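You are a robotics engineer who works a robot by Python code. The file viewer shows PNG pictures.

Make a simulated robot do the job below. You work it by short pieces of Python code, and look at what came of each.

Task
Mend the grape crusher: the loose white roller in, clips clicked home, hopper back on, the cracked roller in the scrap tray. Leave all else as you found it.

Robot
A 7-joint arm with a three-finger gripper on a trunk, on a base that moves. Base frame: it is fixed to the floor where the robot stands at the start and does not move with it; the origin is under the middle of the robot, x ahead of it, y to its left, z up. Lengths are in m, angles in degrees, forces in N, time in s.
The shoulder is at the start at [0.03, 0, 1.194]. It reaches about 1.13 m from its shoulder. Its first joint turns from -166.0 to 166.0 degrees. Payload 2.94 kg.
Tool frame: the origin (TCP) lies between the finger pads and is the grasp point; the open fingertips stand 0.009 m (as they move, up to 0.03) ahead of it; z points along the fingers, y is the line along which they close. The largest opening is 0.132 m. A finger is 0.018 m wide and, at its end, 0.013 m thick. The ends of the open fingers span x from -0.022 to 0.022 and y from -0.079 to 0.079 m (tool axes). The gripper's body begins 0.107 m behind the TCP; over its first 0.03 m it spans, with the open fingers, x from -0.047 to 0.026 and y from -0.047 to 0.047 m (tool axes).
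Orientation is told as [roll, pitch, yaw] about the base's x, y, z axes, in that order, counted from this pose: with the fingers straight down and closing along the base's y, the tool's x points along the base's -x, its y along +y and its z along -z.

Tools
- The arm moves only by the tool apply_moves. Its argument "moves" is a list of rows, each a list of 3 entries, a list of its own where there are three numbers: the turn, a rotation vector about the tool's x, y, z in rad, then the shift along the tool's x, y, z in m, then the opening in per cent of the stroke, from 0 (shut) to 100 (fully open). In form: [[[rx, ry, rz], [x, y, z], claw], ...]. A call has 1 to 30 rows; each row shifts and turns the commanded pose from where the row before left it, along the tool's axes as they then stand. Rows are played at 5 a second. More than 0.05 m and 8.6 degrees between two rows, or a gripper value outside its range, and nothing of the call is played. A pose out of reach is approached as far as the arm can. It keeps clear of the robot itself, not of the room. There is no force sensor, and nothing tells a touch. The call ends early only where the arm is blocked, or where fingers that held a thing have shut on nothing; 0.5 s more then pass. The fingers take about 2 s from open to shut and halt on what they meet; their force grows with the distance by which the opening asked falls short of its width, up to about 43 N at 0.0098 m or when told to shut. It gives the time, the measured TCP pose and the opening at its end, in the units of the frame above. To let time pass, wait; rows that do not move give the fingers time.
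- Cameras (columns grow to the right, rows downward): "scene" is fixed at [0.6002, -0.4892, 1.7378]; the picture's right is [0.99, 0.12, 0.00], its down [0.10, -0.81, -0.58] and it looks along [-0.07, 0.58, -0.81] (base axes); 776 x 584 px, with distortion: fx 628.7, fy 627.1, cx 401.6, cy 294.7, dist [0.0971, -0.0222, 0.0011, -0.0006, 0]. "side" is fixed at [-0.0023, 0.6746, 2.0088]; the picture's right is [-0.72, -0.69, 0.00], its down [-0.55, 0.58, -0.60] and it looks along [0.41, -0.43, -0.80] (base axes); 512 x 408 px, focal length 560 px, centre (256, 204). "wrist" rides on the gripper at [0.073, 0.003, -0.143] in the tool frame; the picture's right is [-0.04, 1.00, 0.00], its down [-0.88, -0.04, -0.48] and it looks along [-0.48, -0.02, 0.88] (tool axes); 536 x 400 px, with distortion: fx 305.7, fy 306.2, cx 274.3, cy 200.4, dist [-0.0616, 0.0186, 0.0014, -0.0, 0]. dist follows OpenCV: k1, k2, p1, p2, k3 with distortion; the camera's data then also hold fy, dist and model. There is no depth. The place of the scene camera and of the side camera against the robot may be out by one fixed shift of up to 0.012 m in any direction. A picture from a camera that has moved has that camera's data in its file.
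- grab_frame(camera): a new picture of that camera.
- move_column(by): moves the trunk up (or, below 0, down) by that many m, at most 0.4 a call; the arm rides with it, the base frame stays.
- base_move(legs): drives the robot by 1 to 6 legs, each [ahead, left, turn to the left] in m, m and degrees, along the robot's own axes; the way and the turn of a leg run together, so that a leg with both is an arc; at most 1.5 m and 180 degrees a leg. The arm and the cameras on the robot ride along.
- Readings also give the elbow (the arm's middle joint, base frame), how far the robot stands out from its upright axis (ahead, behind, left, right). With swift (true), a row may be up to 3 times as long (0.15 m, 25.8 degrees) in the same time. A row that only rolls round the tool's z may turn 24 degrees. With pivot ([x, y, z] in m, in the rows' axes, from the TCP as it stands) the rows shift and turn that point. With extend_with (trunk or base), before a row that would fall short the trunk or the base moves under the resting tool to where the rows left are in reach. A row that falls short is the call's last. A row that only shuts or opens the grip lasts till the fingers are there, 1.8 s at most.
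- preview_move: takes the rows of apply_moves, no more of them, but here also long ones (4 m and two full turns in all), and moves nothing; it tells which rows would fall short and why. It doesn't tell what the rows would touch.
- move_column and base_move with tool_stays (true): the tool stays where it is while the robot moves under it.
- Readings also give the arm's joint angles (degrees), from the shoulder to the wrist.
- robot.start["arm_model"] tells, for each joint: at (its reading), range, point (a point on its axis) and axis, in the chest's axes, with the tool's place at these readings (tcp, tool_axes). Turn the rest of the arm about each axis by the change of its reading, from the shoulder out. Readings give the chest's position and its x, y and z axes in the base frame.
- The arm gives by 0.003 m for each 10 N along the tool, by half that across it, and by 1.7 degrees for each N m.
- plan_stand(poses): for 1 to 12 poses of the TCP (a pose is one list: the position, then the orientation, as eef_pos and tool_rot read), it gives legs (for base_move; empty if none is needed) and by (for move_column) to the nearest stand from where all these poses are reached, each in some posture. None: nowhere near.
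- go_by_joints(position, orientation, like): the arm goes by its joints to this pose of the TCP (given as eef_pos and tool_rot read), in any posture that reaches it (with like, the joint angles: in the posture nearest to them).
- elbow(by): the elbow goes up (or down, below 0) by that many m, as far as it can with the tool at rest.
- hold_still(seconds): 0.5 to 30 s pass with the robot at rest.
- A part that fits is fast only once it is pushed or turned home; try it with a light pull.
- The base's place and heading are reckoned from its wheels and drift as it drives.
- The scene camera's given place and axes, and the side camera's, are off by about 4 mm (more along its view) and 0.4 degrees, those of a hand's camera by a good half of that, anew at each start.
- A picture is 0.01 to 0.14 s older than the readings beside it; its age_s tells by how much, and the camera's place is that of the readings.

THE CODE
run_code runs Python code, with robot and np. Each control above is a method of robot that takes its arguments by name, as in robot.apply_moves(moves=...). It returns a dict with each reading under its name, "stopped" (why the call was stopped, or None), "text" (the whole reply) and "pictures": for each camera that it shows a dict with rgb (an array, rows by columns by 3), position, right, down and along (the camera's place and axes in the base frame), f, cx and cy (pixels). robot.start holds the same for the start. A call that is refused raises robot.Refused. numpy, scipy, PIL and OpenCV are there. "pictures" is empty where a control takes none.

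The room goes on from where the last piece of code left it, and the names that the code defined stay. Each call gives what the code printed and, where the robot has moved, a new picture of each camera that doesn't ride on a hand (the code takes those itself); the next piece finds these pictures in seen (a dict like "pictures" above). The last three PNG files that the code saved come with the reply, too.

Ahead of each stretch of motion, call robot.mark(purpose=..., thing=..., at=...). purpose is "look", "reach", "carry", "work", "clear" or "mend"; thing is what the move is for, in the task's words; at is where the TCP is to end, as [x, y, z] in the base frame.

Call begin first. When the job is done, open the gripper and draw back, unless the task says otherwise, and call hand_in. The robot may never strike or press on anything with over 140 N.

Request:
begin()

```text
The code runs in /workdir/runs/start0.
time: 0.0
eef_pos: [0.3672, -0.3392, 1.0918]
tool_rot: [0.1, 0.1, 0.0]
opening: 0.1319
joint angles: [45.3, 0.2, 25.3, 105.5, 0.1, 49.0, -45.3]
elbow: [0.1258, -0.0962, 1.5968]
trunk travel left (down, up): [-0.257, 0.283]
robot x, y, heading: [0.0015, -0.0007, 0.3]
stands out: [0.433, 0.27, 0.27, 0.426]
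chest position: [0.0028, -0.0021, 1.1912]
chest axes: [[1.0, 0.0, -0.0027], [0.0, 1.0, 0.0013], [0.0027, -0.0013, 1.0]]
at 0 s; pictures: scene, side
```

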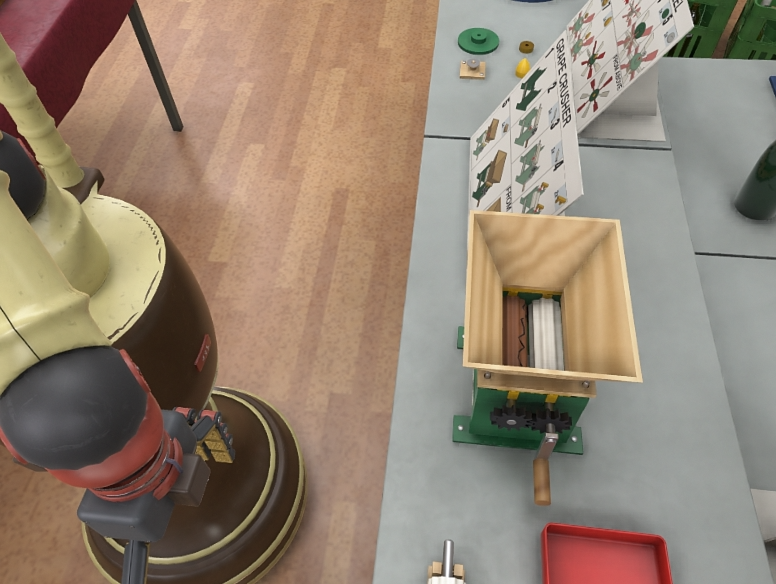

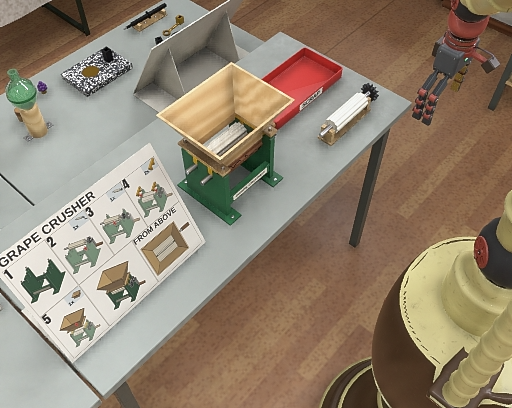

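```python
from PIL import Image
import cv2
print(robot.start.keys())
print(robot.start['arm_model'])
for k,v in robot.start['pictures'].items():
    print(k,{a:b for a,b in v.items() if a!='rgb'})
def crop(p,box,scale,name):
    im=Image.fromarray(p['rgb'] if isinstance(p,dict) else p).crop(box)
    im=im.resize((int(im.width*scale),int(im.height*scale)),Image.LANCZOS); im.save(name)
P=robot.start['pictures']
crop(P['side'],(0,130,220,370),5,'a.png')
crop(P['side'],(140,30,400,240),5,'b.png')
crop(P['scene'],(410,190,690,584),3.5,'c.png')
```

```text
dict_keys(['stopped', 'text', 'time', 'eef_pos', 'tool_rot', 'opening', 'joint angles', 'elbow', 'trunk travel left (down, up)', 'robot x, y, heading', 'stands out', 'chest position', 'chest axes', 'pictures', 'arm_model'])
{'at': [45.27, 0.23, 25.26, 105.46, 0.07, 48.98, -45.32], 'range': [[-164.0, 164.0], [-84.0, 118.0], [-26.0, 95.0], [2.0, 147.0], [-164.0, 164.0], [-115.0, 115.0], [-172.0, 172.0]], 'point': [[0.0272, 0.0013, -0.1769], [0.0267, 0.0015, 0.0011], [0.0268, 0.0012, 0.2247], [0.1204, -0.0936, 0.4091], [0.2099, -0.184, 0.3542], [0.3596, -0.3348, 0.1709], [0.3599, -0.3349, 0.1009]], 'axis': [[0.0027, -0.0013, -1.0], [0.7105, 0.7037, 0.001], [0.7105, 0.7037, 0.001], [0.7105, 0.7037, 0.001], [0.5333, -0.5374, -0.6532], [0.711, 0.7032, 0.002], [0.0043, -0.0015, -1.0]], 'slides': [False, False, False, False, False, False, False], 'tcp': [0.3608, -0.3352, -0.0971], 'tool_axes': [[-1.0, 0.0, -0.0043], [0.0, 1.0, -0.0015], [0.0043, -0.0015, -1.0]]}
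scene {'position': array([ 0.6002, -0.4892,  1.7378]), 'right': array([0.9925, 0.122 , 0.    ]), 'down': array([ 0.0994, -0.8089, -0.5795]), 'along': array([-0.0707,  0.5752, -0.815 ]), 'f': 628.7, 'cx': 401.6, 'cy': 294.7, 'fy': 627.1, 'dist': array([ 0.0971, -0.0222,  0.0011, -0.0006,  0.    ]), 'model': 'radial', 'age_s': 0.083}
wrist {'position': array([ 0.2939, -0.3356,  1.2361]), 'right': array([4.370e-02, 9.991e-01, 7.000e-04]), 'down': array([ 0.8796, -0.0388,  0.474 ]), 'along': array([ 0.4736, -0.02  , -0.8806]), 'f': 305.7, 'cx': 274.3, 'cy': 200.4, 'fy': 306.2, 'dist': array([-0.0616,  0.0186,  0.0014, -0.    ,  0.    ]), 'model': 'radial', 'age_s': 0.046}
side {'position': array([-0.0023,  0.6746,  2.0088]), 'right': array([-0.7241, -0.6897,  0.    ]), 'down': array([-0.5532,  0.5807, -0.5973]), 'along': array([ 0.4119, -0.4325, -0.802 ]), 'f': 560.5, 'cx': 256.0, 'cy': 204.0, 'age_s': 0.099}
at 0 s; pictures: a.png, b.png, c.png
```

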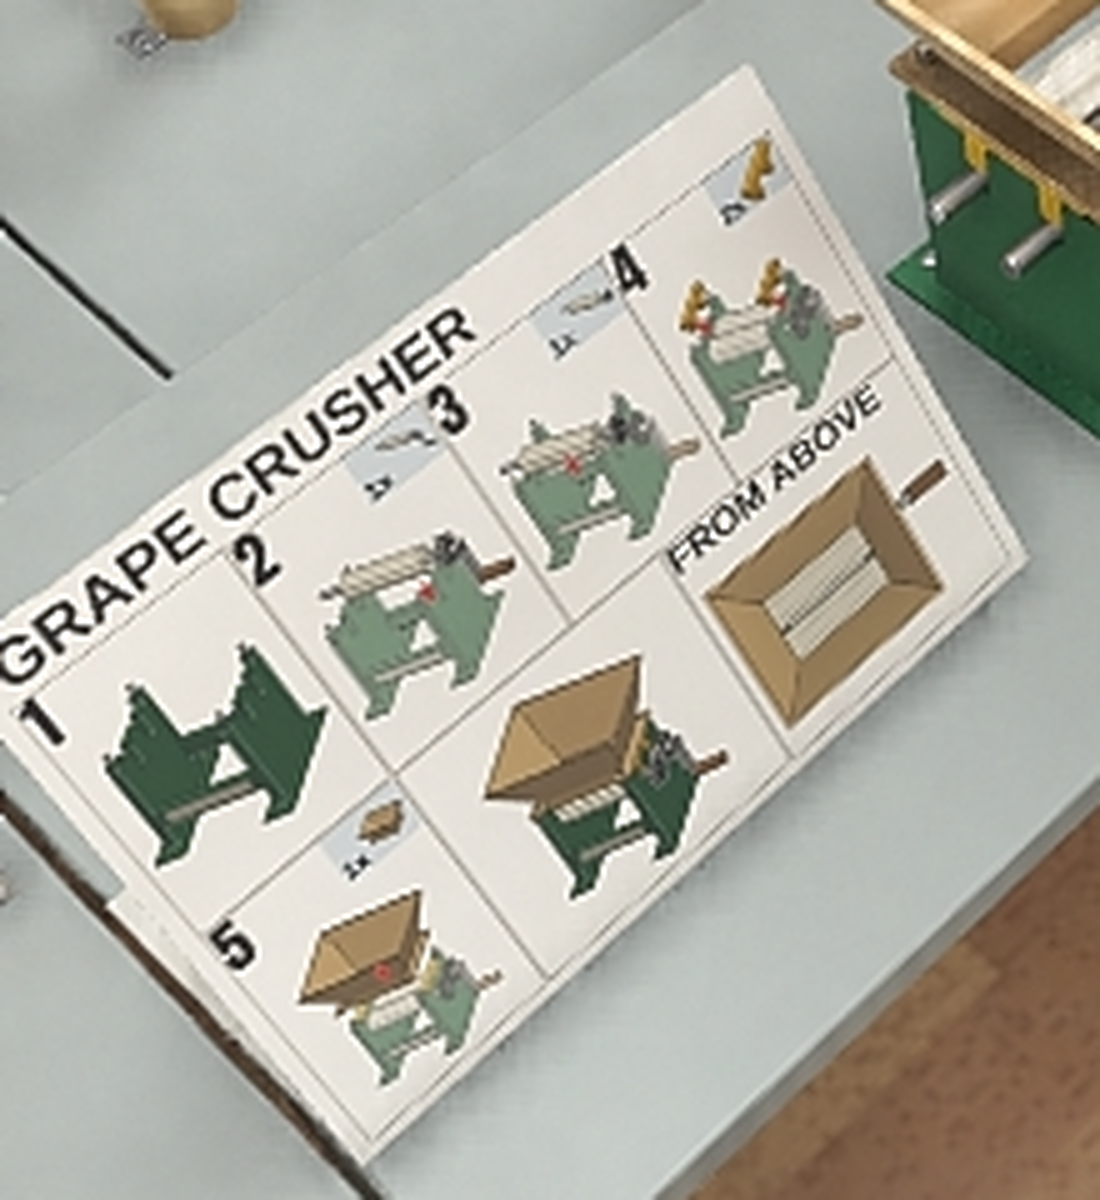

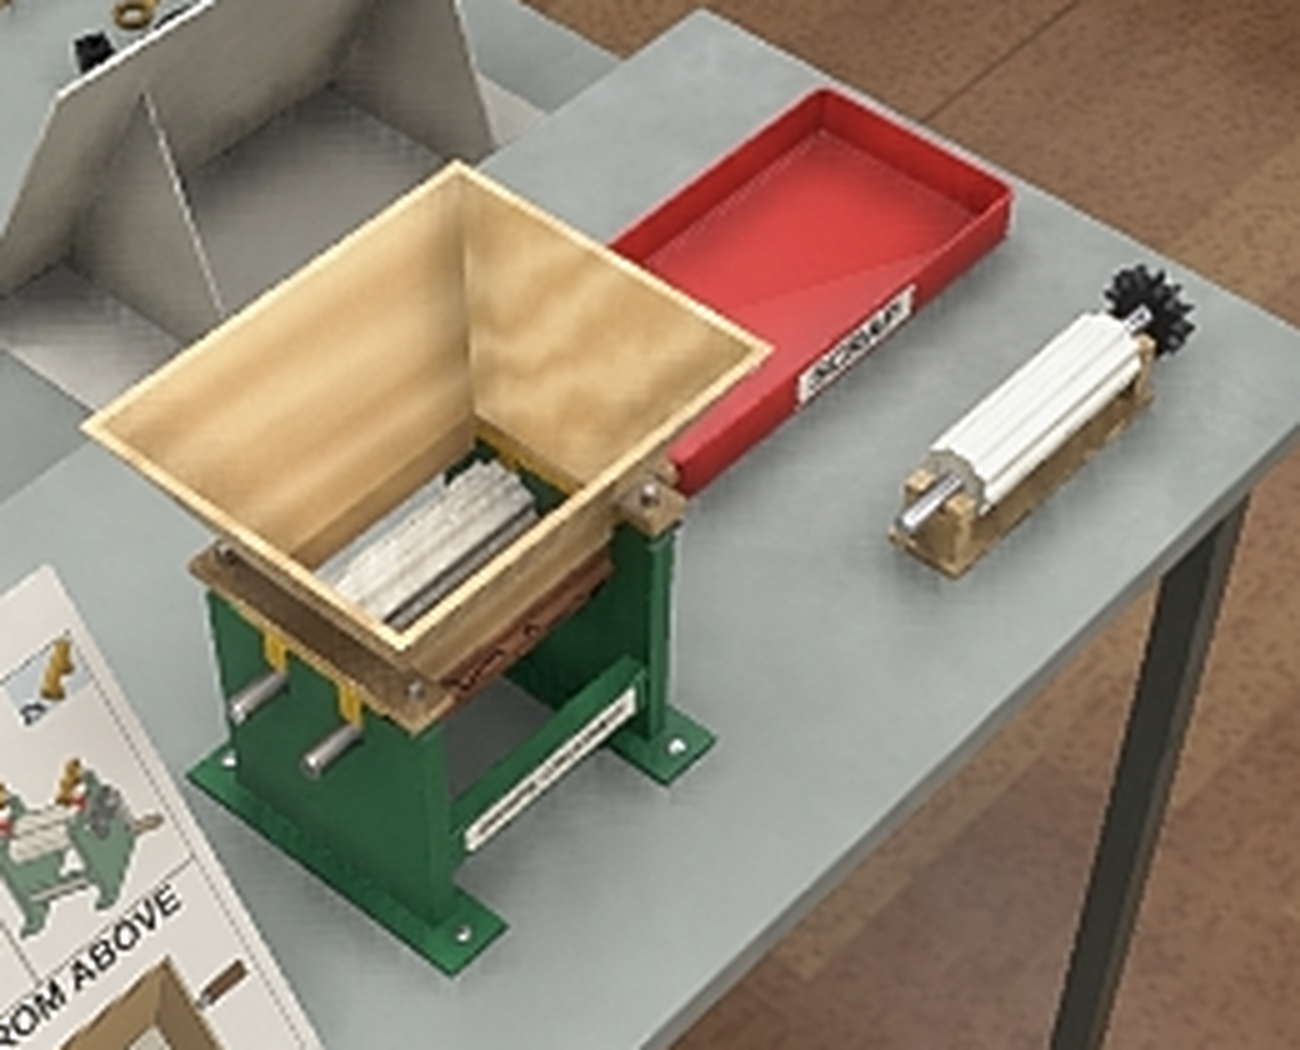

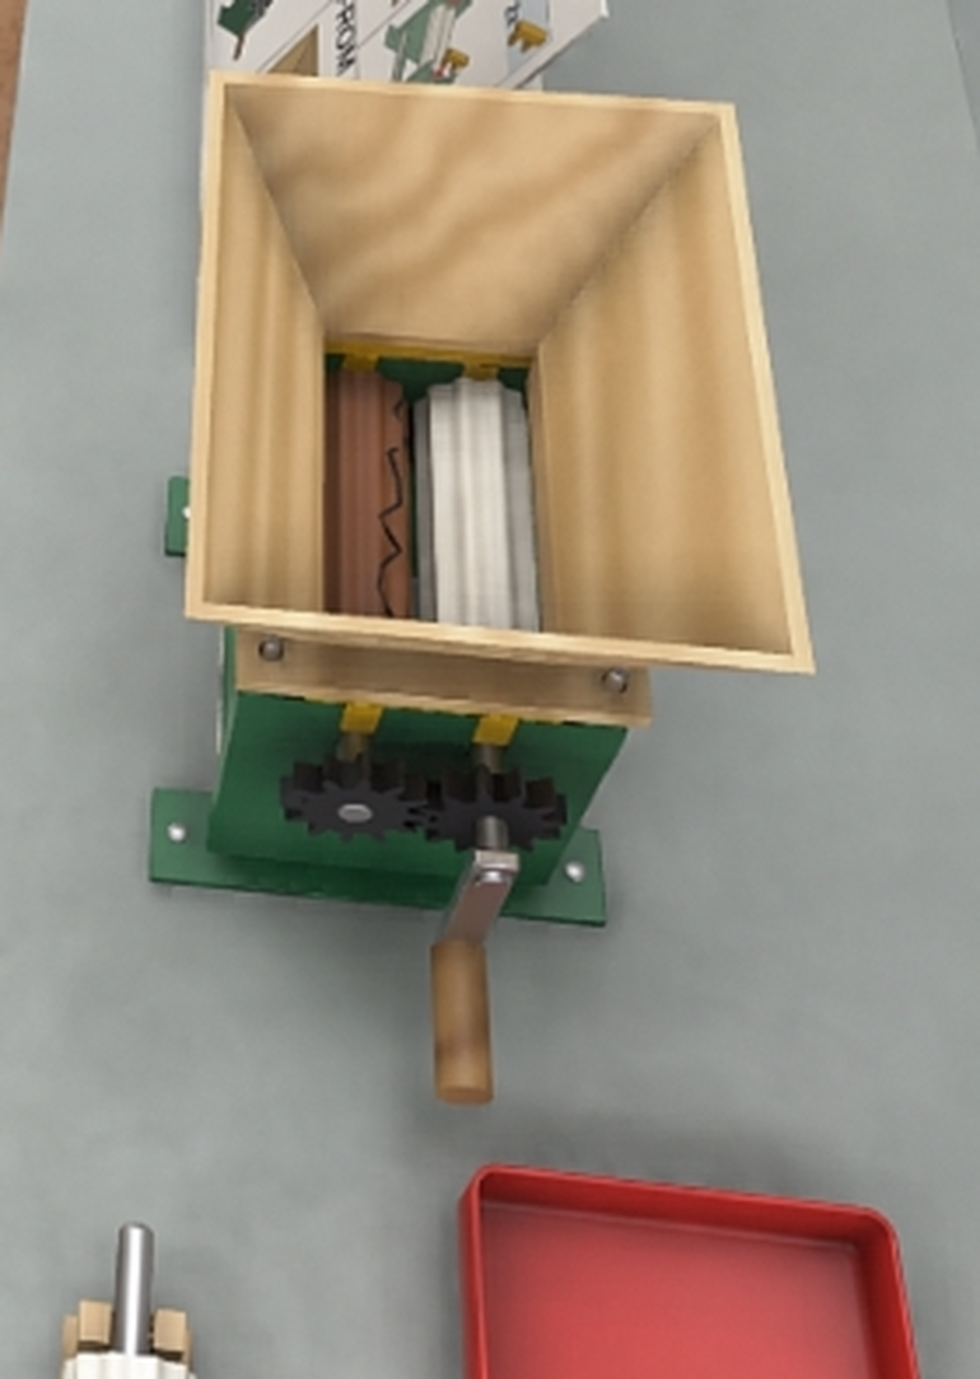

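```python
def KD(c):
    K=np.array([[c['f'],0,c['cx']],[0,c.get('fy',c['f']),c['cy']],[0,0,1.]])
    return K,np.array(c.get('dist',np.zeros(5)),float)
def RR(c):
    R=np.array([c['right'],c['down'],c['along']],float)
    U,S,Vt=np.linalg.svd(R); return U@Vt
def ray(c,uv):
    K,D=KD(c)
    n=cv2.undistortPointsIter(np.array([[uv]],float),K,D,None,None,(3,50,1e-9))[0,0]
    d=RR(c).T@np.array([n[0],n[1],1]); return np.array(c['position'],float),d/np.linalg.norm(d)
def proj(c,X):
    K,D=KD(c); X=np.atleast_2d(np.array(X,float))
    Xc=(X-c['position'])@RR(c).T
    return cv2.projectPoints(Xc,np.zeros(3),np.zeros(3),K,D)[0].reshape(-1,2)
def onz(c,uv,z):
    o,d=ray(c,uv); return o+d*(z-o[2])/d[2]
def onplane(c,uv,p,n):
    o,d=ray(c,uv); return o+d*(np.dot(np.array(p)-o,n))/np.dot(d,n)
def tri(*obs):
    A=np.zeros((3,3));b=np.zeros(3);rs=[]
    for c,uv in obs:
        o,d=ray(c,uv);M=np.eye(3)-np.outer(d,d);A+=M;b+=M@o;rs.append((o,M))
    X=np.linalg.solve(A,b)
    return X,[round(float(np.linalg.norm(M@(X-o))),4) for o,M in rs]
np.set_printoptions(precision=4,suppress=True)
S0,D0=P['scene'],P['side']
sc=lambda x,y:(410+(x+.5)/3.5-.5,190+(y+.5)/3.5-.5)
sd=lambda x,y:(140+(x+.5)/5-.5,30+(y+.5)/5-.5)
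pairs={'hop near +y':(sc(211,71),sd(402,648)),'hop far +y':(sc(733,104),sd(82,428)),'hop far -y':(sc(815,672),sd(459,161)),'hop near -y':(sc(186,616),sd(772,350)),
'pin near -y':(sc(271,648),sd(649,492)),'bolt near -y':(sc(177,831),sd(677,746)),'bolt near +y':(sc(189,513),sd(463,933)),'foot near -y outer':(sc(149,880),sd(717,739)),
'shaft end':(sc(135,1228),sd(905,525)),}
for k,(a,b) in pairs.items(): print(k,*tri((S0,a),(D0,b)))
crop(P['wrist'],(0,0,536,400),2.2,'a.png')
crop(P['scene'],(450,0,720,230),5,'b.png')
```

```text
hop near +y [0.6206 0.137  1.0756] [0.0009, 0.0009]
hop far +y [0.8283 0.1444 1.0746] [0.0002, 0.0002]
hop far -y [ 0.8344 -0.1122  1.0776] [0.0004, 0.0004]
hop near -y [ 0.6271 -0.1176  1.077 ] [0.0009, 0.0009]
pin near -y [ 0.6649 -0.075   0.9846] [0.0001, 0.0001]
bolt near -y [ 0.6407 -0.0744  0.8034] [0.0019, 0.0019]
bolt near +y [0.6365 0.0961 0.8013] [0.0008, 0.0008]
foot near -y outer [ 0.6303 -0.0968  0.7983] [0.0016, 0.0016]
shaft end [ 0.6331 -0.2568  0.8468] [0.0018, 0.0018]
at 0 s; pictures: a.png, b.png
```

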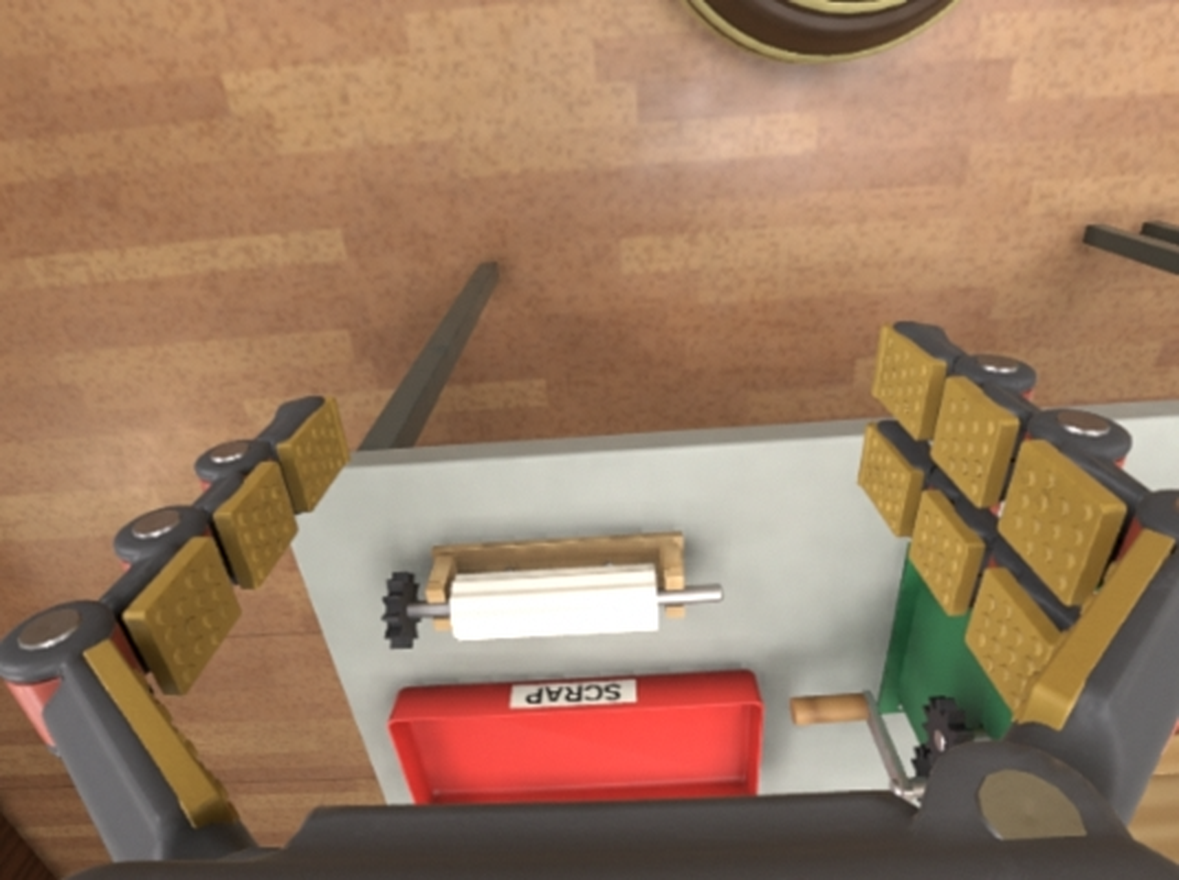

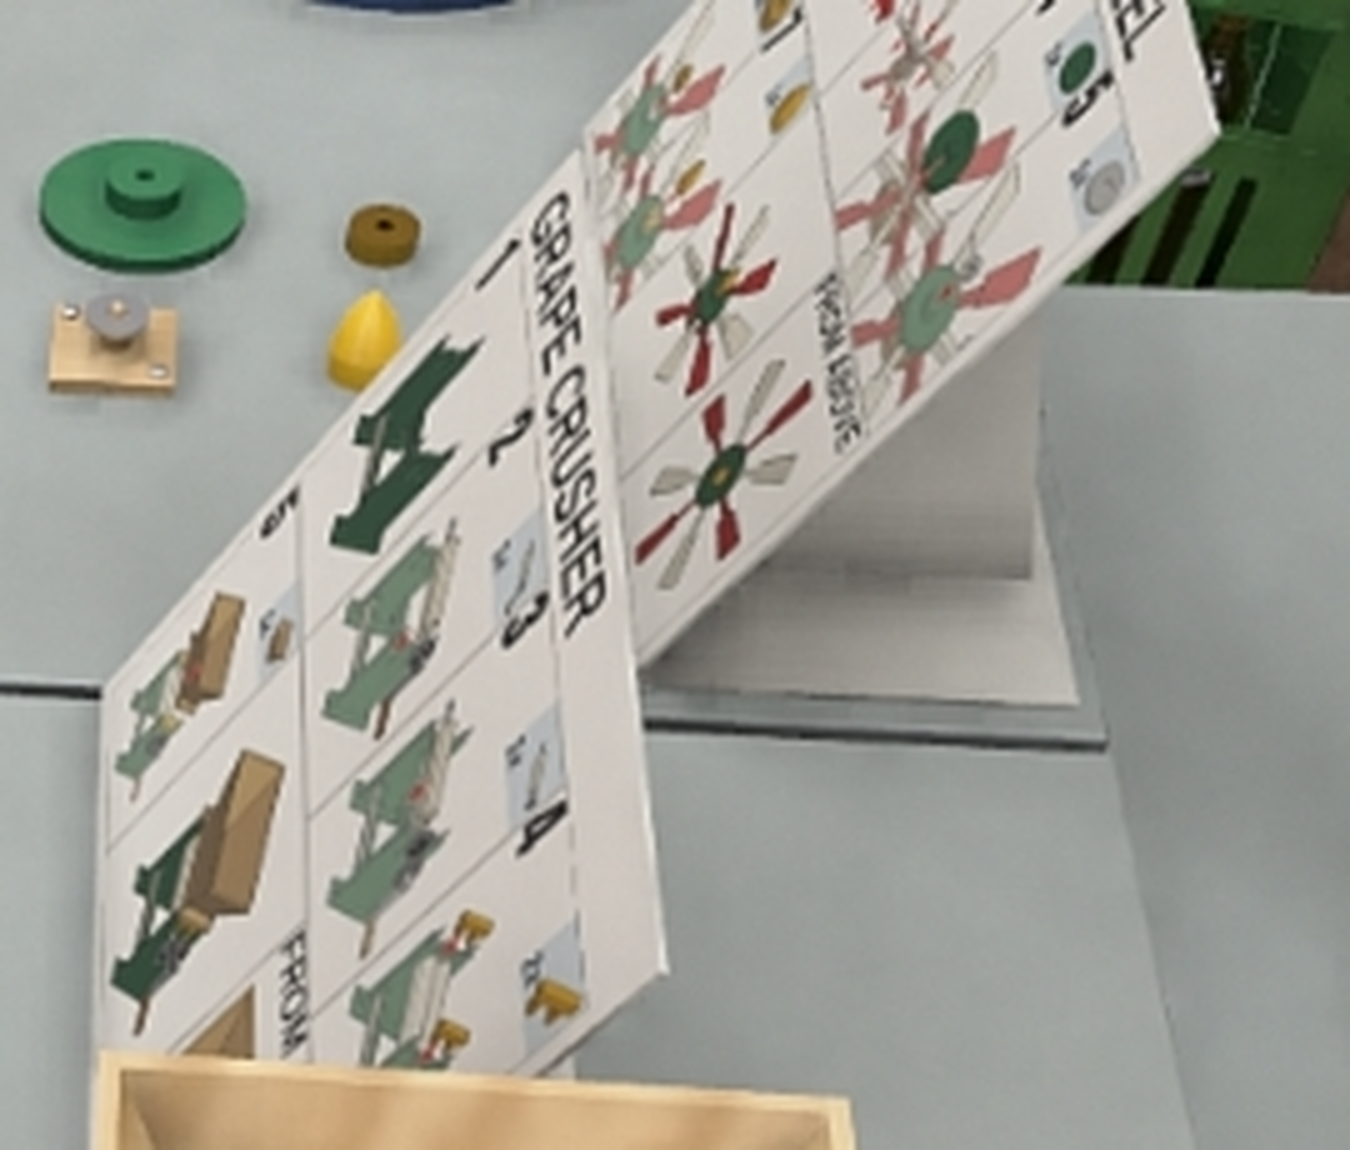

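```python
def ortho(c,z,x0,x1,y0,y1,res,grid=0.1):
    xs=np.arange(x1,x0,-res); ys=np.arange(y1,y0,-res)
    X,Y=np.meshgrid(xs,ys,indexing='ij')
    uv=proj(c,np.stack([X.ravel(),Y.ravel(),np.full(X.size,z)],1)).reshape(X.shape+(2,)).astype(np.float32)
    im=cv2.remap(np.ascontiguousarray(c['rgb']),uv[...,0],uv[...,1],cv2.INTER_CUBIC)
    ov=im.copy()
    if grid:
        for x in np.arange(np.ceil(x0/grid)*grid,x1,grid):
            r=int(round((x1-x)/res)); cv2.line(ov,(0,r),(im.shape[1],r),(0,0,255),1); 
        for y in np.arange(np.ceil(y0/grid)*grid,y1,grid):
            r=int(round((y1-y)/res)); cv2.line(ov,(r,0),(r,im.shape[0]),(0,0,255),1); 
        im=cv2.addWeighted(im,.7,ov,.3,0)
        for x in np.arange(np.ceil(x0/grid)*grid,x1,grid):
            r=int(round((x1-x)/res));cv2.putText(im,'%.2f'%x,(2,r-2),0,.45,(255,0,255),1)
        for y in np.arange(np.ceil(y0/grid)*grid,y1,grid):
            r=int(round((y1-y)/res));cv2.putText(im,'%.2f'%y,(r+2,12),0,.45,(255,0,255),1)
    return im
Image.fromarray(ortho(S0,.795,.4,1.5,-.7,.8,.0012)).save('a.png')
Image.fromarray(ortho(D0,.795,.4,1.5,-.7,.8,.0012)).save('b.png')
crop(P['scene'],(0,0,776,584),2,'c.png')
```

```text
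at 0 s; pictures: a.png, b.png, c.png
```

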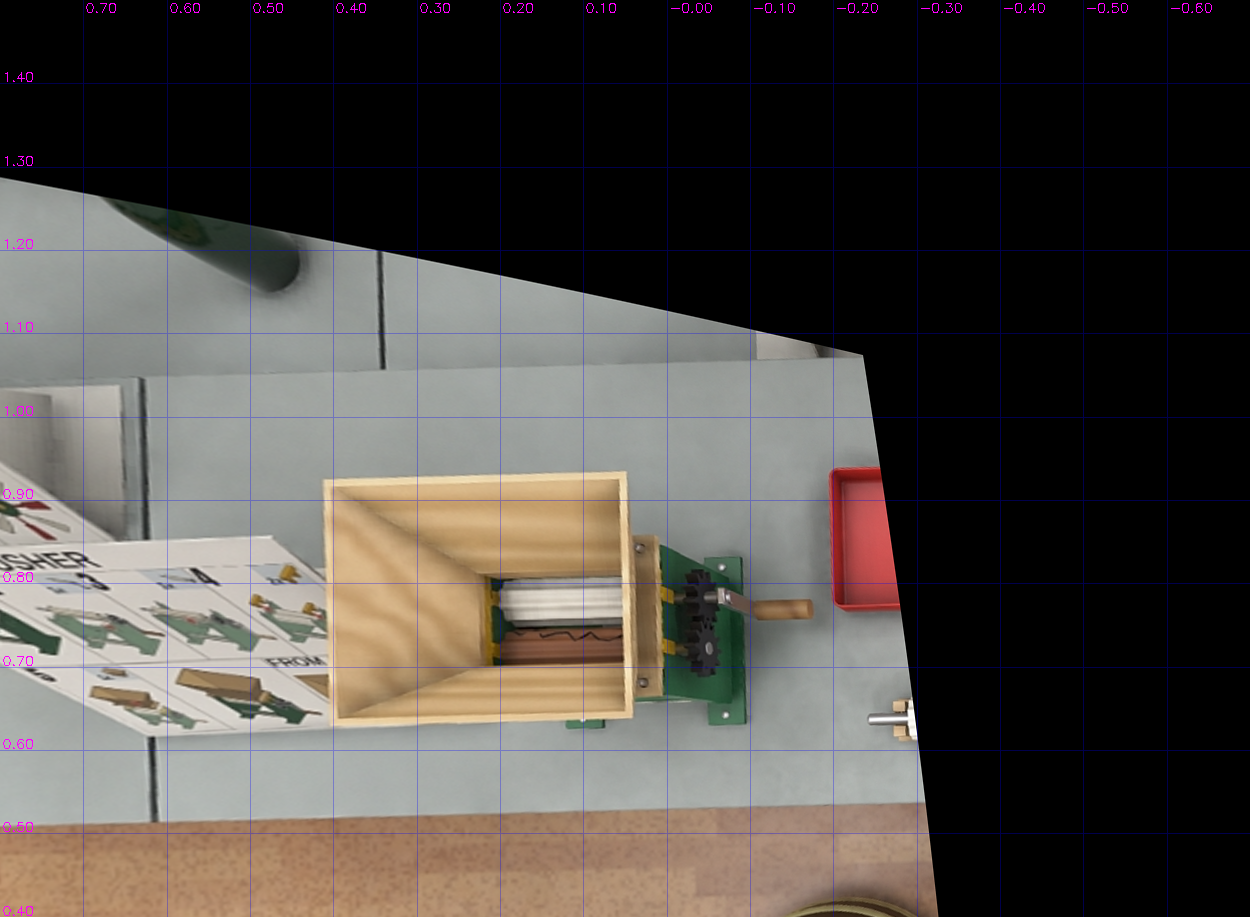

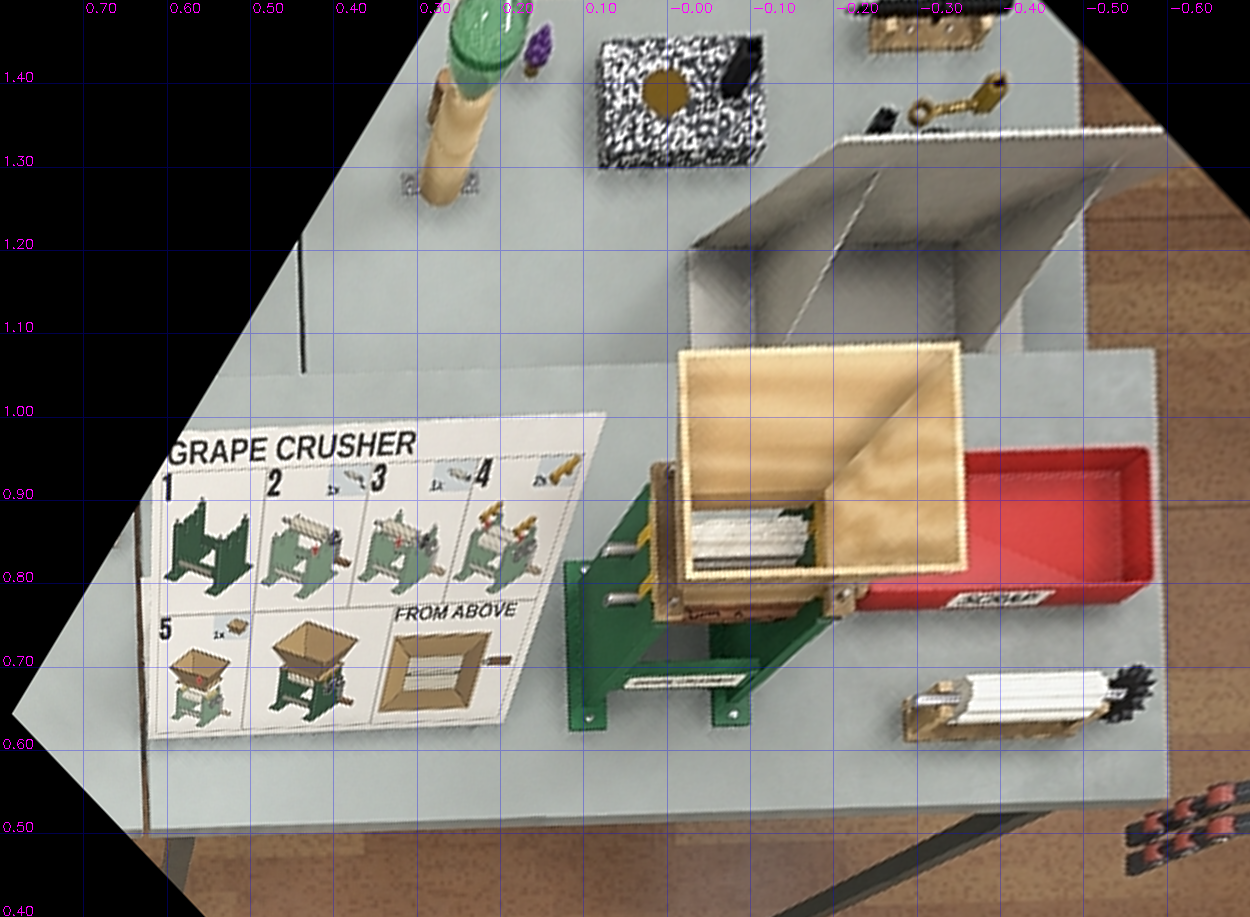

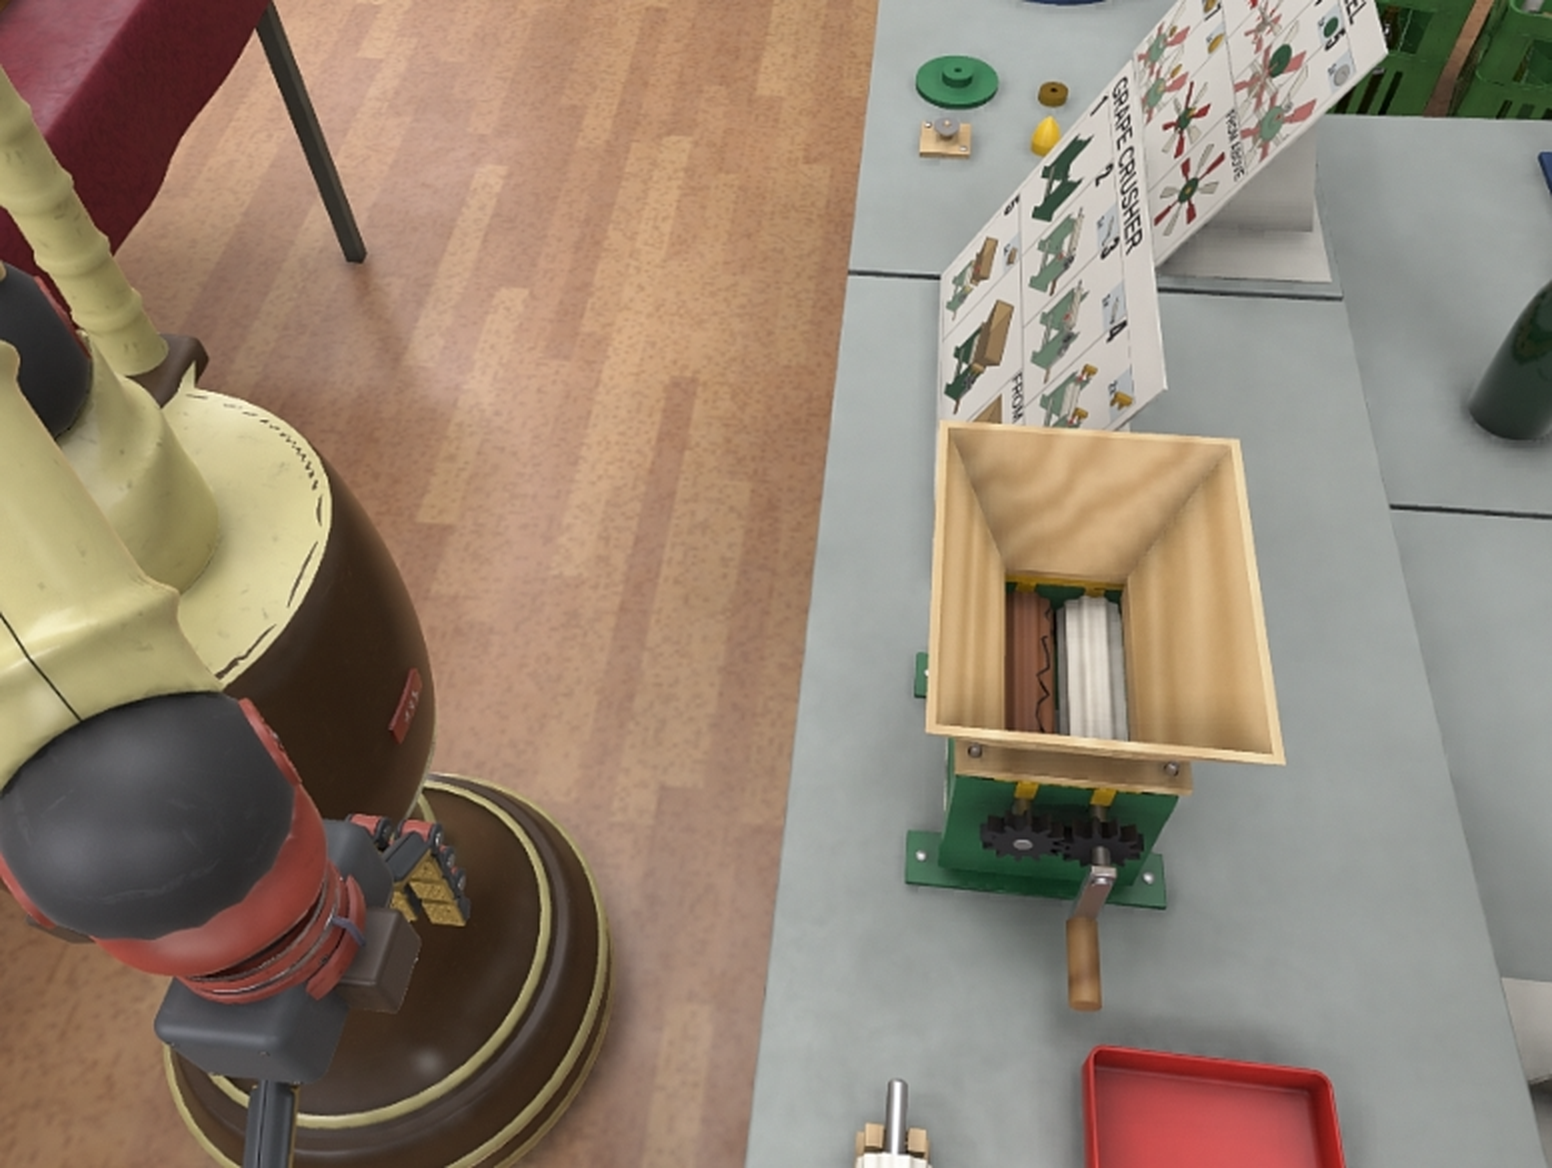

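```python
def zoom(c,box,s,name,pts=None,step=10,lines=None):
    rgb=c['rgb'] if isinstance(c,dict) else c
    im=Image.fromarray(rgb).crop(box); im=np.array(im.resize((int(im.width*s),int(im.height*s)),Image.BICUBIC))
    f=lambda u,v:(int(round((u-box[0]+.5)*s-.5)),int(round((v-box[1]+.5)*s-.5)))
    for u in range(-(-box[0]//step)*step,box[2],step):
        x,_=f(u,0); cv2.line(im,(x,0),(x,8),(255,0,255),1); cv2.putText(im,str(u),(x-12,20),0,.4,(255,0,255),1)
        for v in range(-(-box[1]//step)*step,box[3],step): cv2.circle(im,f(u,v),1,(255,0,255),-1)
    for v in range(-(-box[1]//step)*step,box[3],step):
        _,y=f(0,v); cv2.line(im,(0,y),(8,y),(255,0,255),1); cv2.putText(im,str(v),(10,y+4),0,.4,(255,0,255),1)
    if pts is not None:
        for u,v in proj(c,pts): cv2.drawMarker(im,f(u,v),(0,255,255),cv2.MARKER_CROSS,9,1)
    if lines is not None:
        for L in lines:
            L=np.array(L,float); Q=np.concatenate([np.linspace(L[i],L[i+1],6) for i in range(len(L)-1)])
            q=[f(*a) for a in proj(c,Q)]
            for a,b in zip(q[:-1],q[1:]): cv2.line(im,a,b,(0,255,255),1,cv2.LINE_AA)
    Image.fromarray(im).save(name)
zoom(S0,(450,200,660,330),7,'a.png')
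zoom(S0,(445,340,660,470),7,'b.png')
zoom(D0,(150,55,300,230),8,'c.png')
```

```text
at 0 s; pictures: a.png, b.png, c.png
```

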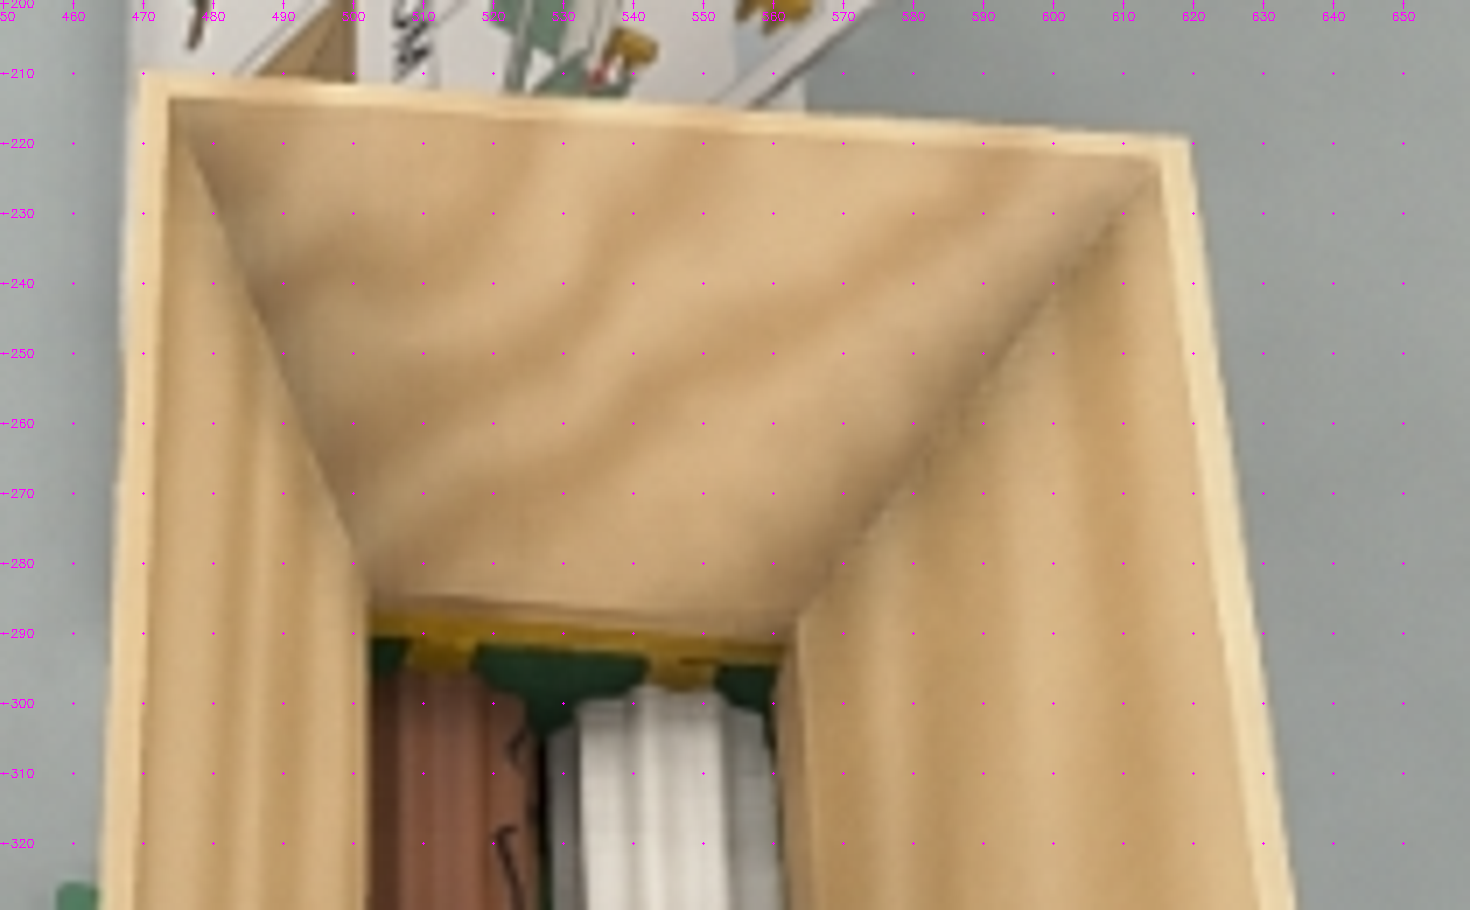

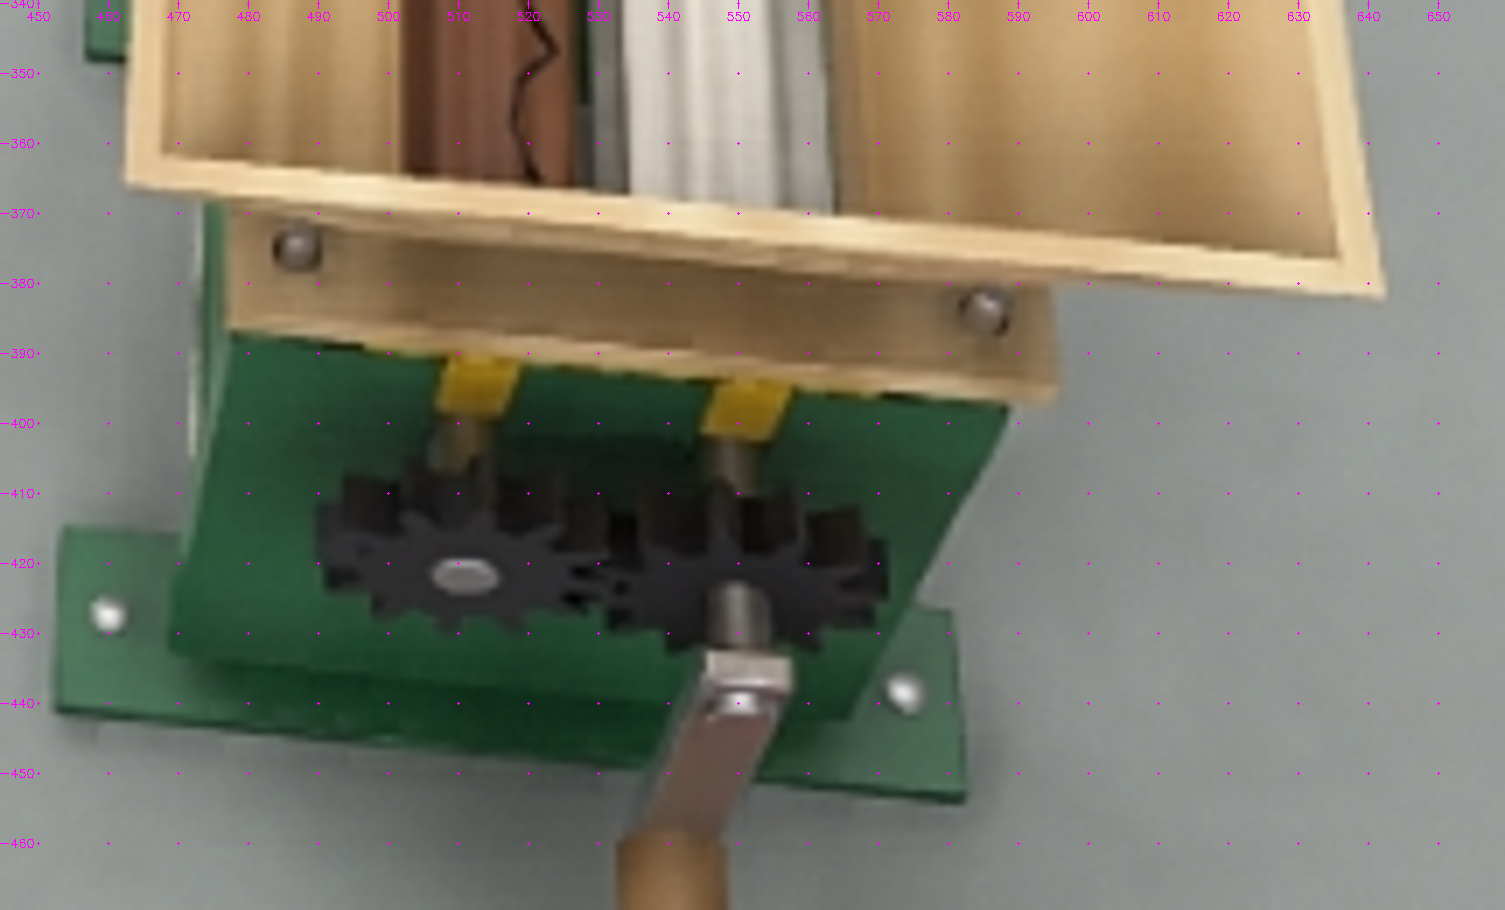

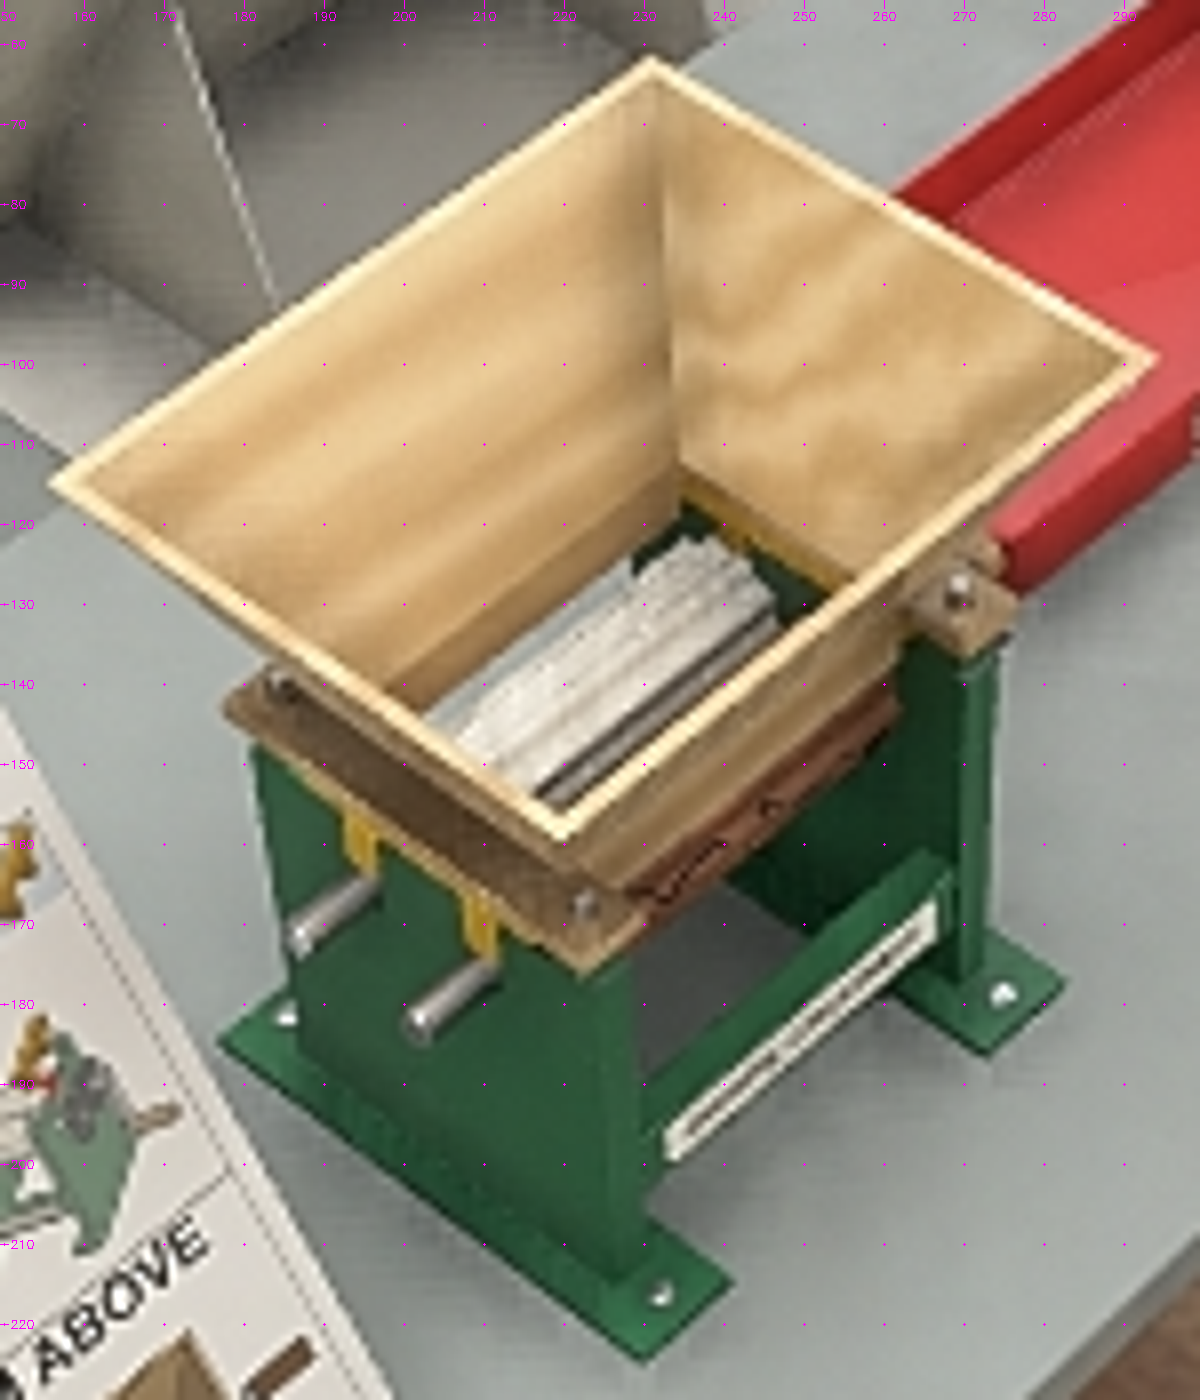

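```python
from scipy.optimize import least_squares
from scipy.spatial.transform import Rotation as Rot, Slerp
zf=lambda box,s:(lambda x,y:(box[0]+(x+.5)/s-.5,box[1]+(y+.5)/s-.5))
A=zf((450,200),7);B=zf((445,340),7);C=zf((150,55),8)
obs=[('rim',-1,1,S0,A(138,71)),('rim',1,1,S0,A(1188,137)),('rim',1,-1,S0,B(1386,298)),('rim',-1,-1,S0,B(124,184)),
('rim',-1,1,D0,C(562,842)),('rim',1,1,D0,C(48,483)),('rim',1,-1,D0,C(651,55)),('rim',-1,-1,D0,C(1161,357)),
('rin',-1,1,S0,A(169,97)),('rin',1,1,S0,A(1161,159)),('rin',1,-1,S0,B(1339,259)),('rin',-1,-1,S0,B(161,155)),
('thr',-1,1,S0,A(371,592)),('thr',1,1,S0,A(799,620)),('thr',1,-1,D0,C(679,455)),
('pin',-1,-1,S0,B(298,243)),('pin',1,-1,S0,B(988,306)),('pin',-1,-1,D0,C(959,587)),('pin',-1,1,D0,C(586,903)),('pin',1,1,D0,C(280,683)),
('fl',-1,-1,S0,B(227,331)),('fl',1,-1,S0,B(1055,404)),('fl',-1,1,D0,C(585,976)),('fl',1,1,D0,C(223,714)),('fl',-1,-1,D0,C(1017,615)),
('bolt',-1,-1,S0,B(108,614)),('bolt',1,-1,S0,B(904,692)),('bolt',-1,-1,D0,C(1003,994)),('bolt',-1,1,D0,C(661,1294)),('bolt',1,1,D0,C(288,1017)),
('foot',-1,-1,S0,B(55,708)),('foot',1,-1,S0,B(967,796)),('foot',-1,1,D0,C(644,1357)),('foot',1,1,D0,C(217,1040)),('foot',-1,-1,D0,C(1067,984))]
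names=['rim','rin','thr','pin','fl','bolt','foot']
def unpack(p):
    d={n:p[5+3*i:8+3*i].copy() for i,n in enumerate(names)}; d['rin'][2]=d['rim'][2]; return d
def res(p):
    d=unpack(p);R=Rot.from_euler('z',p[2]).as_matrix();r=[]
    for n,sx,sy,c,uv in obs:
        X=R@(d[n]*[sx,sy,1])+[p[0],p[1],0]
        r+=list(proj(c,X)[0]+(p[3:5] if c is D0 else 0)-uv)
    return np.array(r+list(p[3:5]/8))
s=least_squares(res,np.r_[.727,.013,.026,0,0,[.1,.1,1]*7])
print(s.x[:5],np.degrees(s.x[2]),unpack(s.x),np.round(s.fun,1))
```

```text
[ 0.7296  0.0197  0.028   2.5118 -3.5336] 1.6057680972438513 {'rim': array([0.1055, 0.1292, 1.0675]), 'rin': array([0.099 , 0.1226, 1.0675]), 'thr': array([0.0452, 0.0719, 0.9716]), 'pin': array([0.0658, 0.0863, 0.9739]), 'fl': array([0.079 , 0.1001, 0.9619]), 'bolt': array([0.0892, 0.0858, 0.7898]), 'foot': array([0.1011, 0.1076, 0.7869])} [-0.  -0.1  0.1  0.   0.2 -0.2  0.1  0.2 -0.4  0.3  0.  -0.2  0.2  0.2
 -0.4  0.6 -0.1 -0.2 -0.3  0.1  0.5 -0.2  0.3  0.  -0.1 -0.4 -0.3  0.2
 -0.3  0.1  0.3  0.1  0.4 -0.2  0.2  0.6 -0.5 -0.3  0.   0.2 -0.4 -0.2
 -0.3  0.1 -0.2 -0.1  0.1  0.   0.3 -0.1  0.1  0.4  0.1  0.1 -0.2  0.
  0.2 -0.1  0.4 -0.6 -0.5  0.  -0.4  0.2 -0.1  0.2  0.7 -0.5  0.1 -0.4
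  0.3 -0.4]
at 0 s; pictures: none, as the robot has not moved
```

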